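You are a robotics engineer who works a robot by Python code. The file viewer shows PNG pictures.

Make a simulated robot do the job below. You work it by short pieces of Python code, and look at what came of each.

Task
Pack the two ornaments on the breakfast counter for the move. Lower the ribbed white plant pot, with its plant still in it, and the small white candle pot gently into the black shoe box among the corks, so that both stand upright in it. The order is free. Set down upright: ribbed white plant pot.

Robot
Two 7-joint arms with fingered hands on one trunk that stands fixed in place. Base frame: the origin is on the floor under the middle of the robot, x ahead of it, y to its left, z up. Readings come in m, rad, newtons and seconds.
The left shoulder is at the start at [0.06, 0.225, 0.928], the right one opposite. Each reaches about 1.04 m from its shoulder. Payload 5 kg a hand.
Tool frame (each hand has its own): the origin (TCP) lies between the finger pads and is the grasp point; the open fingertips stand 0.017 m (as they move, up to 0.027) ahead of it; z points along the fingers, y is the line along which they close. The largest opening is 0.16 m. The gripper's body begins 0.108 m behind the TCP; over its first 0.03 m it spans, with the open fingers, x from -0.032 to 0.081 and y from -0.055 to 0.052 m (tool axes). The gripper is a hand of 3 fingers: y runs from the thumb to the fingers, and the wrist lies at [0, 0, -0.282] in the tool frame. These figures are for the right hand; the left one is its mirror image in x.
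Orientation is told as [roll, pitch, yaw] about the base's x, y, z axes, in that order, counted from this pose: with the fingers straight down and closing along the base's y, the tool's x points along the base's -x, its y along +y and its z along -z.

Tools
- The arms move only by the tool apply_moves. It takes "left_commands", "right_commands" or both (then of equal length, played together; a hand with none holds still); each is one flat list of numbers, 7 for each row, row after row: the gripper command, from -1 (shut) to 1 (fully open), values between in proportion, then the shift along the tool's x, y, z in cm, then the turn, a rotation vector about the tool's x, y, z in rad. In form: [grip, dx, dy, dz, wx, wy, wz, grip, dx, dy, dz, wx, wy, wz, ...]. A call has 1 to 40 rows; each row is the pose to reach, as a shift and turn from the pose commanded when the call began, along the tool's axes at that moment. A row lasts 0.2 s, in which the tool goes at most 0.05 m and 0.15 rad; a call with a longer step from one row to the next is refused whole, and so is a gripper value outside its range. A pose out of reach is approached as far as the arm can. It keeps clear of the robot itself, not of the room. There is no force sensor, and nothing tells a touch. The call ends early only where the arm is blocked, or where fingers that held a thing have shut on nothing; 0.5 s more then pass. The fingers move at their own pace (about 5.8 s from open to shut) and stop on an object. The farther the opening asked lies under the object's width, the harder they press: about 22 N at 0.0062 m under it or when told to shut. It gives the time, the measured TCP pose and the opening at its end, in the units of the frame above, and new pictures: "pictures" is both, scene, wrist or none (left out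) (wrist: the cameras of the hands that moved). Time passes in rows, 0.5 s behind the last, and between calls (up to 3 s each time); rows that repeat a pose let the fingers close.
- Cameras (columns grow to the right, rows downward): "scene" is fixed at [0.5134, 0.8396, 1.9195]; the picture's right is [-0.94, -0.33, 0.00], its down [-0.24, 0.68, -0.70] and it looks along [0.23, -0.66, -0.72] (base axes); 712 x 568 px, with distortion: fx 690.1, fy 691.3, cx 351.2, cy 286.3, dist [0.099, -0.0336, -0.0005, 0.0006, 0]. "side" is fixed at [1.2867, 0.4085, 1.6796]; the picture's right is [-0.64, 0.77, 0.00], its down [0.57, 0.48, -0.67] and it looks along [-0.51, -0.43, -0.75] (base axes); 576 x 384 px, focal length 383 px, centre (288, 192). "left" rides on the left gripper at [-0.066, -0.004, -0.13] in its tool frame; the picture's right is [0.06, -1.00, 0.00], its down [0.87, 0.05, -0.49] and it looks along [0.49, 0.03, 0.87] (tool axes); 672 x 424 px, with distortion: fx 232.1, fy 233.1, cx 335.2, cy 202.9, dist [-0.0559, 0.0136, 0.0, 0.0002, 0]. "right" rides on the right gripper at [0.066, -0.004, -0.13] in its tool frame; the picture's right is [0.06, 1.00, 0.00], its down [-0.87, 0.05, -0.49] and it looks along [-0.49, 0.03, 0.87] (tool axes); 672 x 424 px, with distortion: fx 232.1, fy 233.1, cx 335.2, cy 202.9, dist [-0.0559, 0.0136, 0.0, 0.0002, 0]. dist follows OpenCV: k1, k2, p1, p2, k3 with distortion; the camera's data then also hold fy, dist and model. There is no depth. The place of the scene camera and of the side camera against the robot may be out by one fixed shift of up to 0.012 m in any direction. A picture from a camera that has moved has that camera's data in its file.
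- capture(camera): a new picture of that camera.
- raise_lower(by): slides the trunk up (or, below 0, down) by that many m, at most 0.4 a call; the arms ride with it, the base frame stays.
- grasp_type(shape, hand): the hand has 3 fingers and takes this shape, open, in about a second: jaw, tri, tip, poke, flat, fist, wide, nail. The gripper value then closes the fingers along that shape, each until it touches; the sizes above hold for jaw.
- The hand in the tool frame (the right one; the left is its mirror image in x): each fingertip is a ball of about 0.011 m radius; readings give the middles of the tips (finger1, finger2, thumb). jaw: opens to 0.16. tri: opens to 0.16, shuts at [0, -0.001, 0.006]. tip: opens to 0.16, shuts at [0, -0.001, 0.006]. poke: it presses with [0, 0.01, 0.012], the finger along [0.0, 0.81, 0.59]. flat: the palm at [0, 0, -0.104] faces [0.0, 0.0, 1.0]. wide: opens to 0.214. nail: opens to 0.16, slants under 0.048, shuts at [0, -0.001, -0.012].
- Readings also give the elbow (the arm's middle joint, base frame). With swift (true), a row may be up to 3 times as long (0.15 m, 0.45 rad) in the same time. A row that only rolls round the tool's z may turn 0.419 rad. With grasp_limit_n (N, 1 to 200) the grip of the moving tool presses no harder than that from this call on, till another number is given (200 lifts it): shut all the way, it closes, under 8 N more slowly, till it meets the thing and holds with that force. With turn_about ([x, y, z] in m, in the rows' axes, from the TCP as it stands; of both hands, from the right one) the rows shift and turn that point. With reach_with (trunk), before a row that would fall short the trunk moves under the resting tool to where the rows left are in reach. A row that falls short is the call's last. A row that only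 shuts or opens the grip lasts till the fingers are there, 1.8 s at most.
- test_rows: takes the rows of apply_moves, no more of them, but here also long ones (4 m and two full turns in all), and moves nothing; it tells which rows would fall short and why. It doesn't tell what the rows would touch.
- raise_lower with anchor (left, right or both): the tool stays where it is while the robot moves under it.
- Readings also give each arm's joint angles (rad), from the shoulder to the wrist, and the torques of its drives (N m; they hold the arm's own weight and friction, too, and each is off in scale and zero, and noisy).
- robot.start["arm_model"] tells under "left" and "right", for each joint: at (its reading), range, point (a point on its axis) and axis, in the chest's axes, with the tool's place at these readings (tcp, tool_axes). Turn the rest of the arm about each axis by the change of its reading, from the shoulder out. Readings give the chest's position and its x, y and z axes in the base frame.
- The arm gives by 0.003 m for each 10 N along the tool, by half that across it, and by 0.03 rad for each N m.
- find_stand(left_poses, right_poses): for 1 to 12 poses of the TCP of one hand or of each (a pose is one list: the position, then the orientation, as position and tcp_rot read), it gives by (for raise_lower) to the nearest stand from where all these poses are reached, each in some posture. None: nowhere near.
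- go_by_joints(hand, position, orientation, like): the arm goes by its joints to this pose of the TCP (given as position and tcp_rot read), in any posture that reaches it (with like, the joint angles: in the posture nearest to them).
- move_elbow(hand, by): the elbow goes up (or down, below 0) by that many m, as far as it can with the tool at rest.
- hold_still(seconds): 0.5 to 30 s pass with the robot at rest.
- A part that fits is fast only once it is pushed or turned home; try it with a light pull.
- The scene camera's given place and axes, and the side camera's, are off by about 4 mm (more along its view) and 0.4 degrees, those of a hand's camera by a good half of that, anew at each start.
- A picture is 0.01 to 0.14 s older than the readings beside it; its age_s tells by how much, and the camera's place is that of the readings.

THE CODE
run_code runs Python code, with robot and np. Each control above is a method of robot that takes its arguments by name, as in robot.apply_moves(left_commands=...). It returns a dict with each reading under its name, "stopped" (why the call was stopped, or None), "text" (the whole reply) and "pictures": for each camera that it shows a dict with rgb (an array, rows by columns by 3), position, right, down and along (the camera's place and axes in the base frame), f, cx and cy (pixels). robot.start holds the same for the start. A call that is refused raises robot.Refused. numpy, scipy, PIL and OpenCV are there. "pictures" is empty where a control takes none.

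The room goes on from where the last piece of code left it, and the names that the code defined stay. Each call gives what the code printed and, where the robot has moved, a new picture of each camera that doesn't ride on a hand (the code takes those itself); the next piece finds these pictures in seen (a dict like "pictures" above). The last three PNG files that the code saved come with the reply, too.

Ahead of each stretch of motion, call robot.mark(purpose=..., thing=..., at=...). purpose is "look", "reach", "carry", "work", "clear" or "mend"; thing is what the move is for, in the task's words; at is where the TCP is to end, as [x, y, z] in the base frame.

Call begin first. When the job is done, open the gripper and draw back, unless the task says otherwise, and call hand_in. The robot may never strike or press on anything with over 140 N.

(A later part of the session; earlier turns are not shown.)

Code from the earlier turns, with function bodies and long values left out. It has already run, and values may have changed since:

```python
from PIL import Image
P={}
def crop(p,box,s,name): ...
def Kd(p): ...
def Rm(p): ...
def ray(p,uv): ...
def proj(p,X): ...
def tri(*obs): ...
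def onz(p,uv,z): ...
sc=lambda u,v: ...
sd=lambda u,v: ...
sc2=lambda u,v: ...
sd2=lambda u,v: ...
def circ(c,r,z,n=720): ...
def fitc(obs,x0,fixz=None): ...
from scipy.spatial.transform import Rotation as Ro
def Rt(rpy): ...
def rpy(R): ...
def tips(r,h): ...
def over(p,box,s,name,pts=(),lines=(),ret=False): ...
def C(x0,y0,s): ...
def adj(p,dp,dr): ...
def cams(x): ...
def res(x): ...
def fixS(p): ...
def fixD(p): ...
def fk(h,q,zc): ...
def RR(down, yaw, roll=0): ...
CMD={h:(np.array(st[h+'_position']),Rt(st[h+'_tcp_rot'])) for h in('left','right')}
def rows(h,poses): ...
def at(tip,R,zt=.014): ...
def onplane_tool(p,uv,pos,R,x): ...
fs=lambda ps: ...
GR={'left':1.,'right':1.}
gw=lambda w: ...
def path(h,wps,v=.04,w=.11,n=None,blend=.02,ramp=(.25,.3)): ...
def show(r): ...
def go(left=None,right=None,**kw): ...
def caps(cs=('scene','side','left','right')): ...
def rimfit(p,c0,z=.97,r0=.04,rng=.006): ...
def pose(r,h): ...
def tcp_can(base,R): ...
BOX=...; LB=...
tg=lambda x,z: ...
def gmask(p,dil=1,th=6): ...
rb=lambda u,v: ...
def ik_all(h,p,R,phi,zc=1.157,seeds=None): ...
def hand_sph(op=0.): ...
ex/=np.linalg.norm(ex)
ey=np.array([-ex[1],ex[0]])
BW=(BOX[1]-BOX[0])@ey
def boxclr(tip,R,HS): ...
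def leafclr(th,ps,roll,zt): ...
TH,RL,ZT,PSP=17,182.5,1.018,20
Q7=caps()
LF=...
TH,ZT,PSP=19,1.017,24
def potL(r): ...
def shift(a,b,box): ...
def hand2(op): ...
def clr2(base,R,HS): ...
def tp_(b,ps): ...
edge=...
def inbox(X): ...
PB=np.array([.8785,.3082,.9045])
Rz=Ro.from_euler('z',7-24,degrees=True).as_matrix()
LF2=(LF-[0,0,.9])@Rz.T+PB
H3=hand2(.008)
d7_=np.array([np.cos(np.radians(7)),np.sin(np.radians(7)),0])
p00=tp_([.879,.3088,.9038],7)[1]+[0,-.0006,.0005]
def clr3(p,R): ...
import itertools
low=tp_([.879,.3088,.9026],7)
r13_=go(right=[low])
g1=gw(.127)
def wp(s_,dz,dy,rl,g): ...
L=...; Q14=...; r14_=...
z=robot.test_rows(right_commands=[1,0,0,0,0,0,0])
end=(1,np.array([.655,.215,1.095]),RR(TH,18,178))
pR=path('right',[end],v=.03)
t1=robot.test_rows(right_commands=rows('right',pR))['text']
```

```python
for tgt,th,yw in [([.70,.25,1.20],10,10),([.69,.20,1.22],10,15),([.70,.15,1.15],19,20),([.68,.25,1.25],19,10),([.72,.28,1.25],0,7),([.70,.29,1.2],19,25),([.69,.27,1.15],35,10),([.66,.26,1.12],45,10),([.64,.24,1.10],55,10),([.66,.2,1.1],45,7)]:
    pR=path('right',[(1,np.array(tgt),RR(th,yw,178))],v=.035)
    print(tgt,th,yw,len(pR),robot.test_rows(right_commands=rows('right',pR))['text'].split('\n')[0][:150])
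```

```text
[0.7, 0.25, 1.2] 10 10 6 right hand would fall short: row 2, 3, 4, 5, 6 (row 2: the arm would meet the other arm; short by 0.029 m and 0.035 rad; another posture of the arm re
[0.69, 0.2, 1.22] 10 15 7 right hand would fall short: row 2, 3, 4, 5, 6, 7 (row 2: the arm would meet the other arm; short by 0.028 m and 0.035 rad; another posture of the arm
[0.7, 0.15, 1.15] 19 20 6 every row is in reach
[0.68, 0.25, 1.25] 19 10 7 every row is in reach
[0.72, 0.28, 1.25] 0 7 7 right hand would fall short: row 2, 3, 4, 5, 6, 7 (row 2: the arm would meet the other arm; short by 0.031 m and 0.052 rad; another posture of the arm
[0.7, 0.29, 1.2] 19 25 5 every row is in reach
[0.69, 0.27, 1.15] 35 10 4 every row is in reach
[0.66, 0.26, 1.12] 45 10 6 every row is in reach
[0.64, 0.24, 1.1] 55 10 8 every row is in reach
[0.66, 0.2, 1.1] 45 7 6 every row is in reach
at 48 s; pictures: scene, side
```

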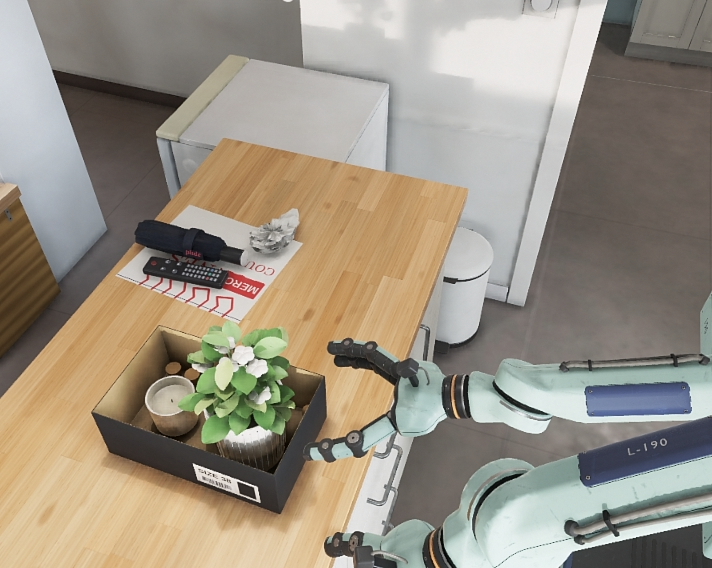

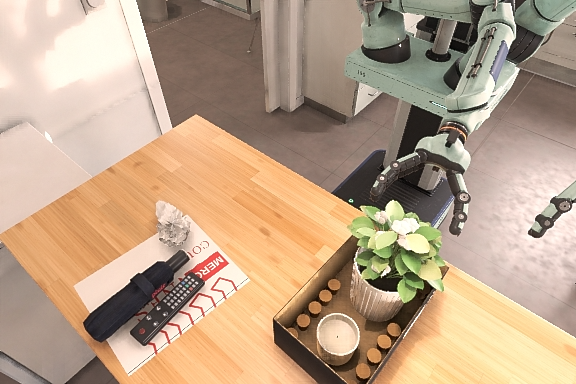

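```python
end=(1,np.array([.66,.26,1.12]),RR(45,10,178))
robot.mark(purpose='clear',thing='ribbed white plant pot',at=[float(v) for v in end[1]])
r15_=go(right=path('right',[end],v=.035),pictures='wrist')
Q15=caps()
over(Q15['right'],(150,0,560,300),3,'a.png',lines=L[:1])
Image.fromarray(np.hstack([P['scene']['rgb'][170:530,80:400],Q15['scene']['rgb'][170:530,80:400]])).resize((1280,720),Image.BICUBIC).save('b.png')
crop(Q15['side'],(260,170,470,384),5,'c.png')
print(shift(Q14['side'],Q15['side'],(360,225,430,315)),shift(Q7['side'],Q15['side'],(316,312,360,362)),shift(P['scene'],Q15['scene'],(185,462,270,510)))
```

```text
stopped None t 50.5 chest [-0.0009, 0.0004, 1.1587]
left [0.6202, 0.5811, 1.0883] err [ 0.0002  0.0011 -0.0017] [-0.0034  0.0016 -0.003 ] w 0.1598 
  tips [[-0.0152, 0.0901, 0.0065], [0.0151, 0.0911, 0.0067], [-0.0001, -0.0923, 0.005]] 
  q [0.382, 0.248, -0.115, 1.806, -0.653, 0.407, 1.763] tau [-6.06, -19.45, 3.58, -8.6, -0.13, -0.77, 0.03] elbow [0.1834, 0.4079, 1.4973]
right [0.6588, 0.2608, 1.119] err [-0.0012  0.0008 -0.001 ] [-0.0035 -0.0041  0.0034] w 0.1586 
  tips [[0.0147, 0.0903, 0.0054], [-0.0154, 0.0905, 0.0059], [0.0, -0.0923, 0.0037]] 
  q [-1.335, 1.094, -0.822, 1.417, -0.152, 0.513, 2.11] tau [-5.38, -24.69, -6.73, -8.74, -0.38, -1.02, 0.03] elbow [0.1751, 0.0512, 1.4311]
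{"right joints allow a turn about the tool's z of": [1.745, -5.76]}
(0.0, 0.0, 1.0) (0.0, 0.0, 0.98) (0.0, 0.0, 0.94)
at 51 s; pictures: scene, side, a.png, b.png, c.png
```

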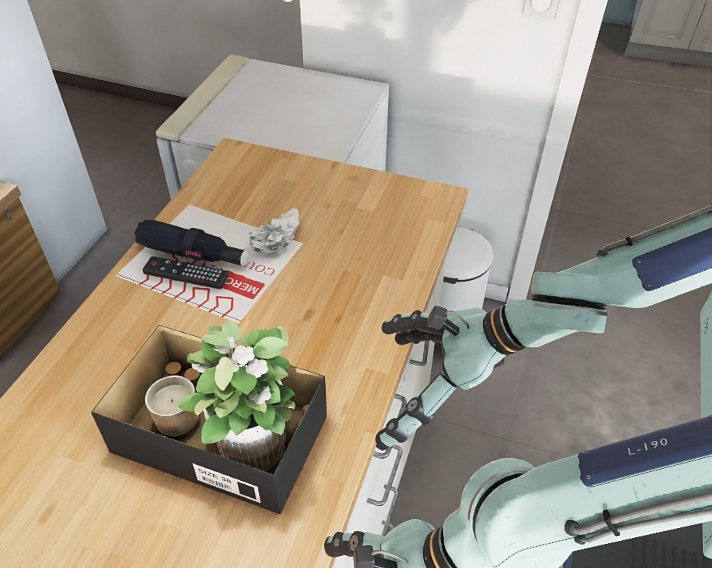

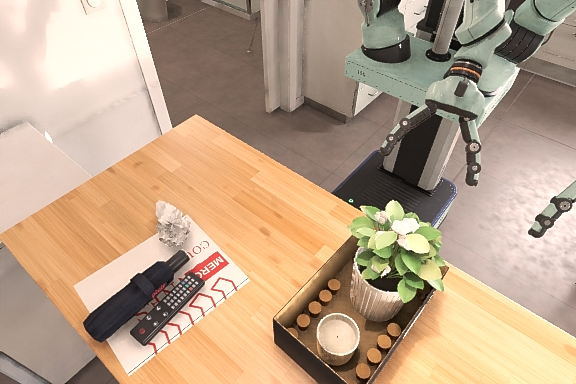

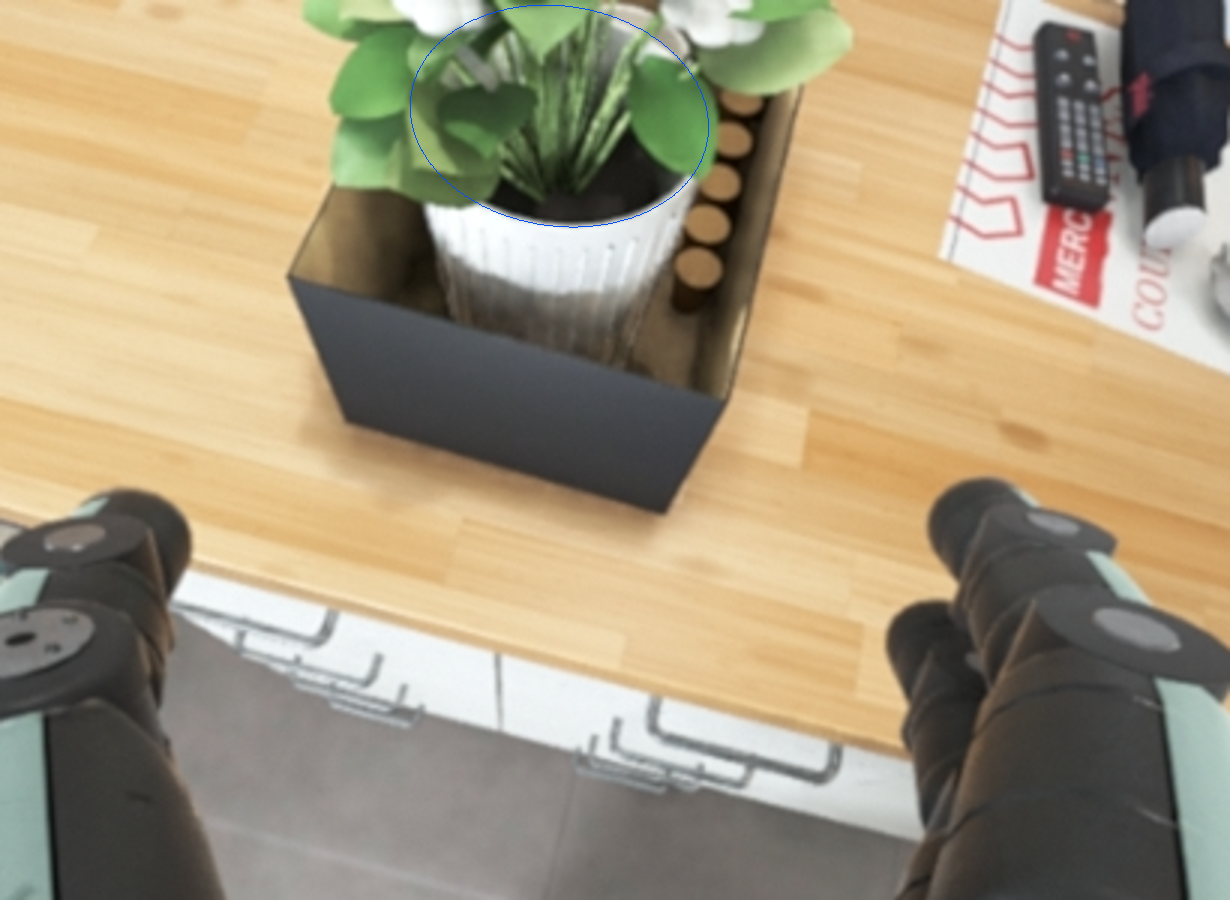

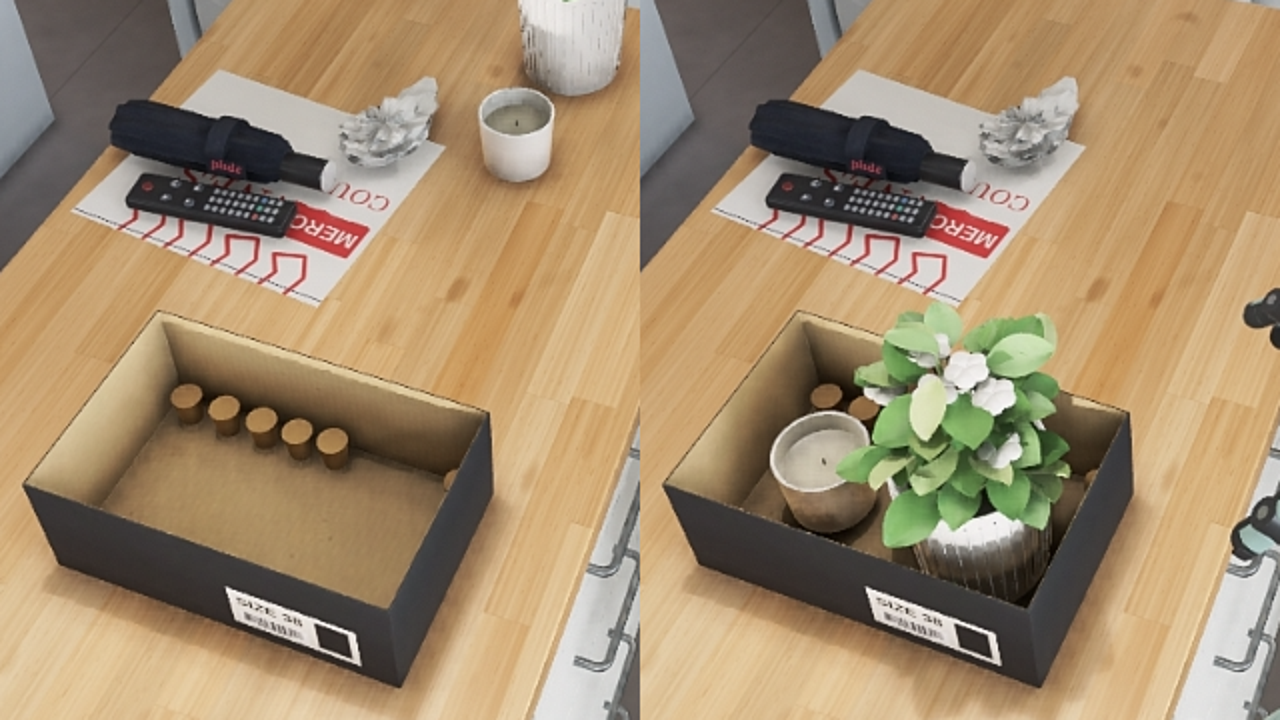

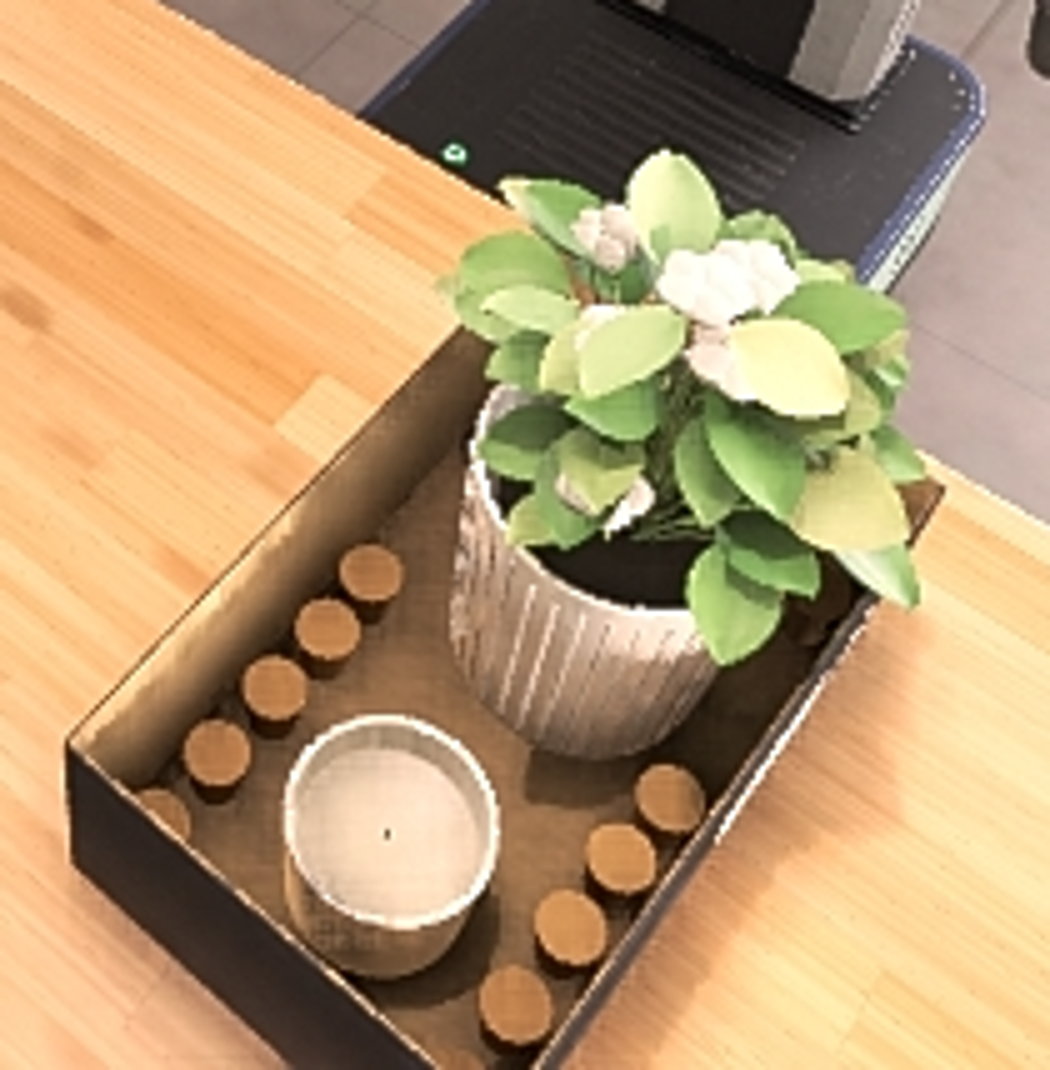

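Request:
hand_in()

```text
Handed in.
```

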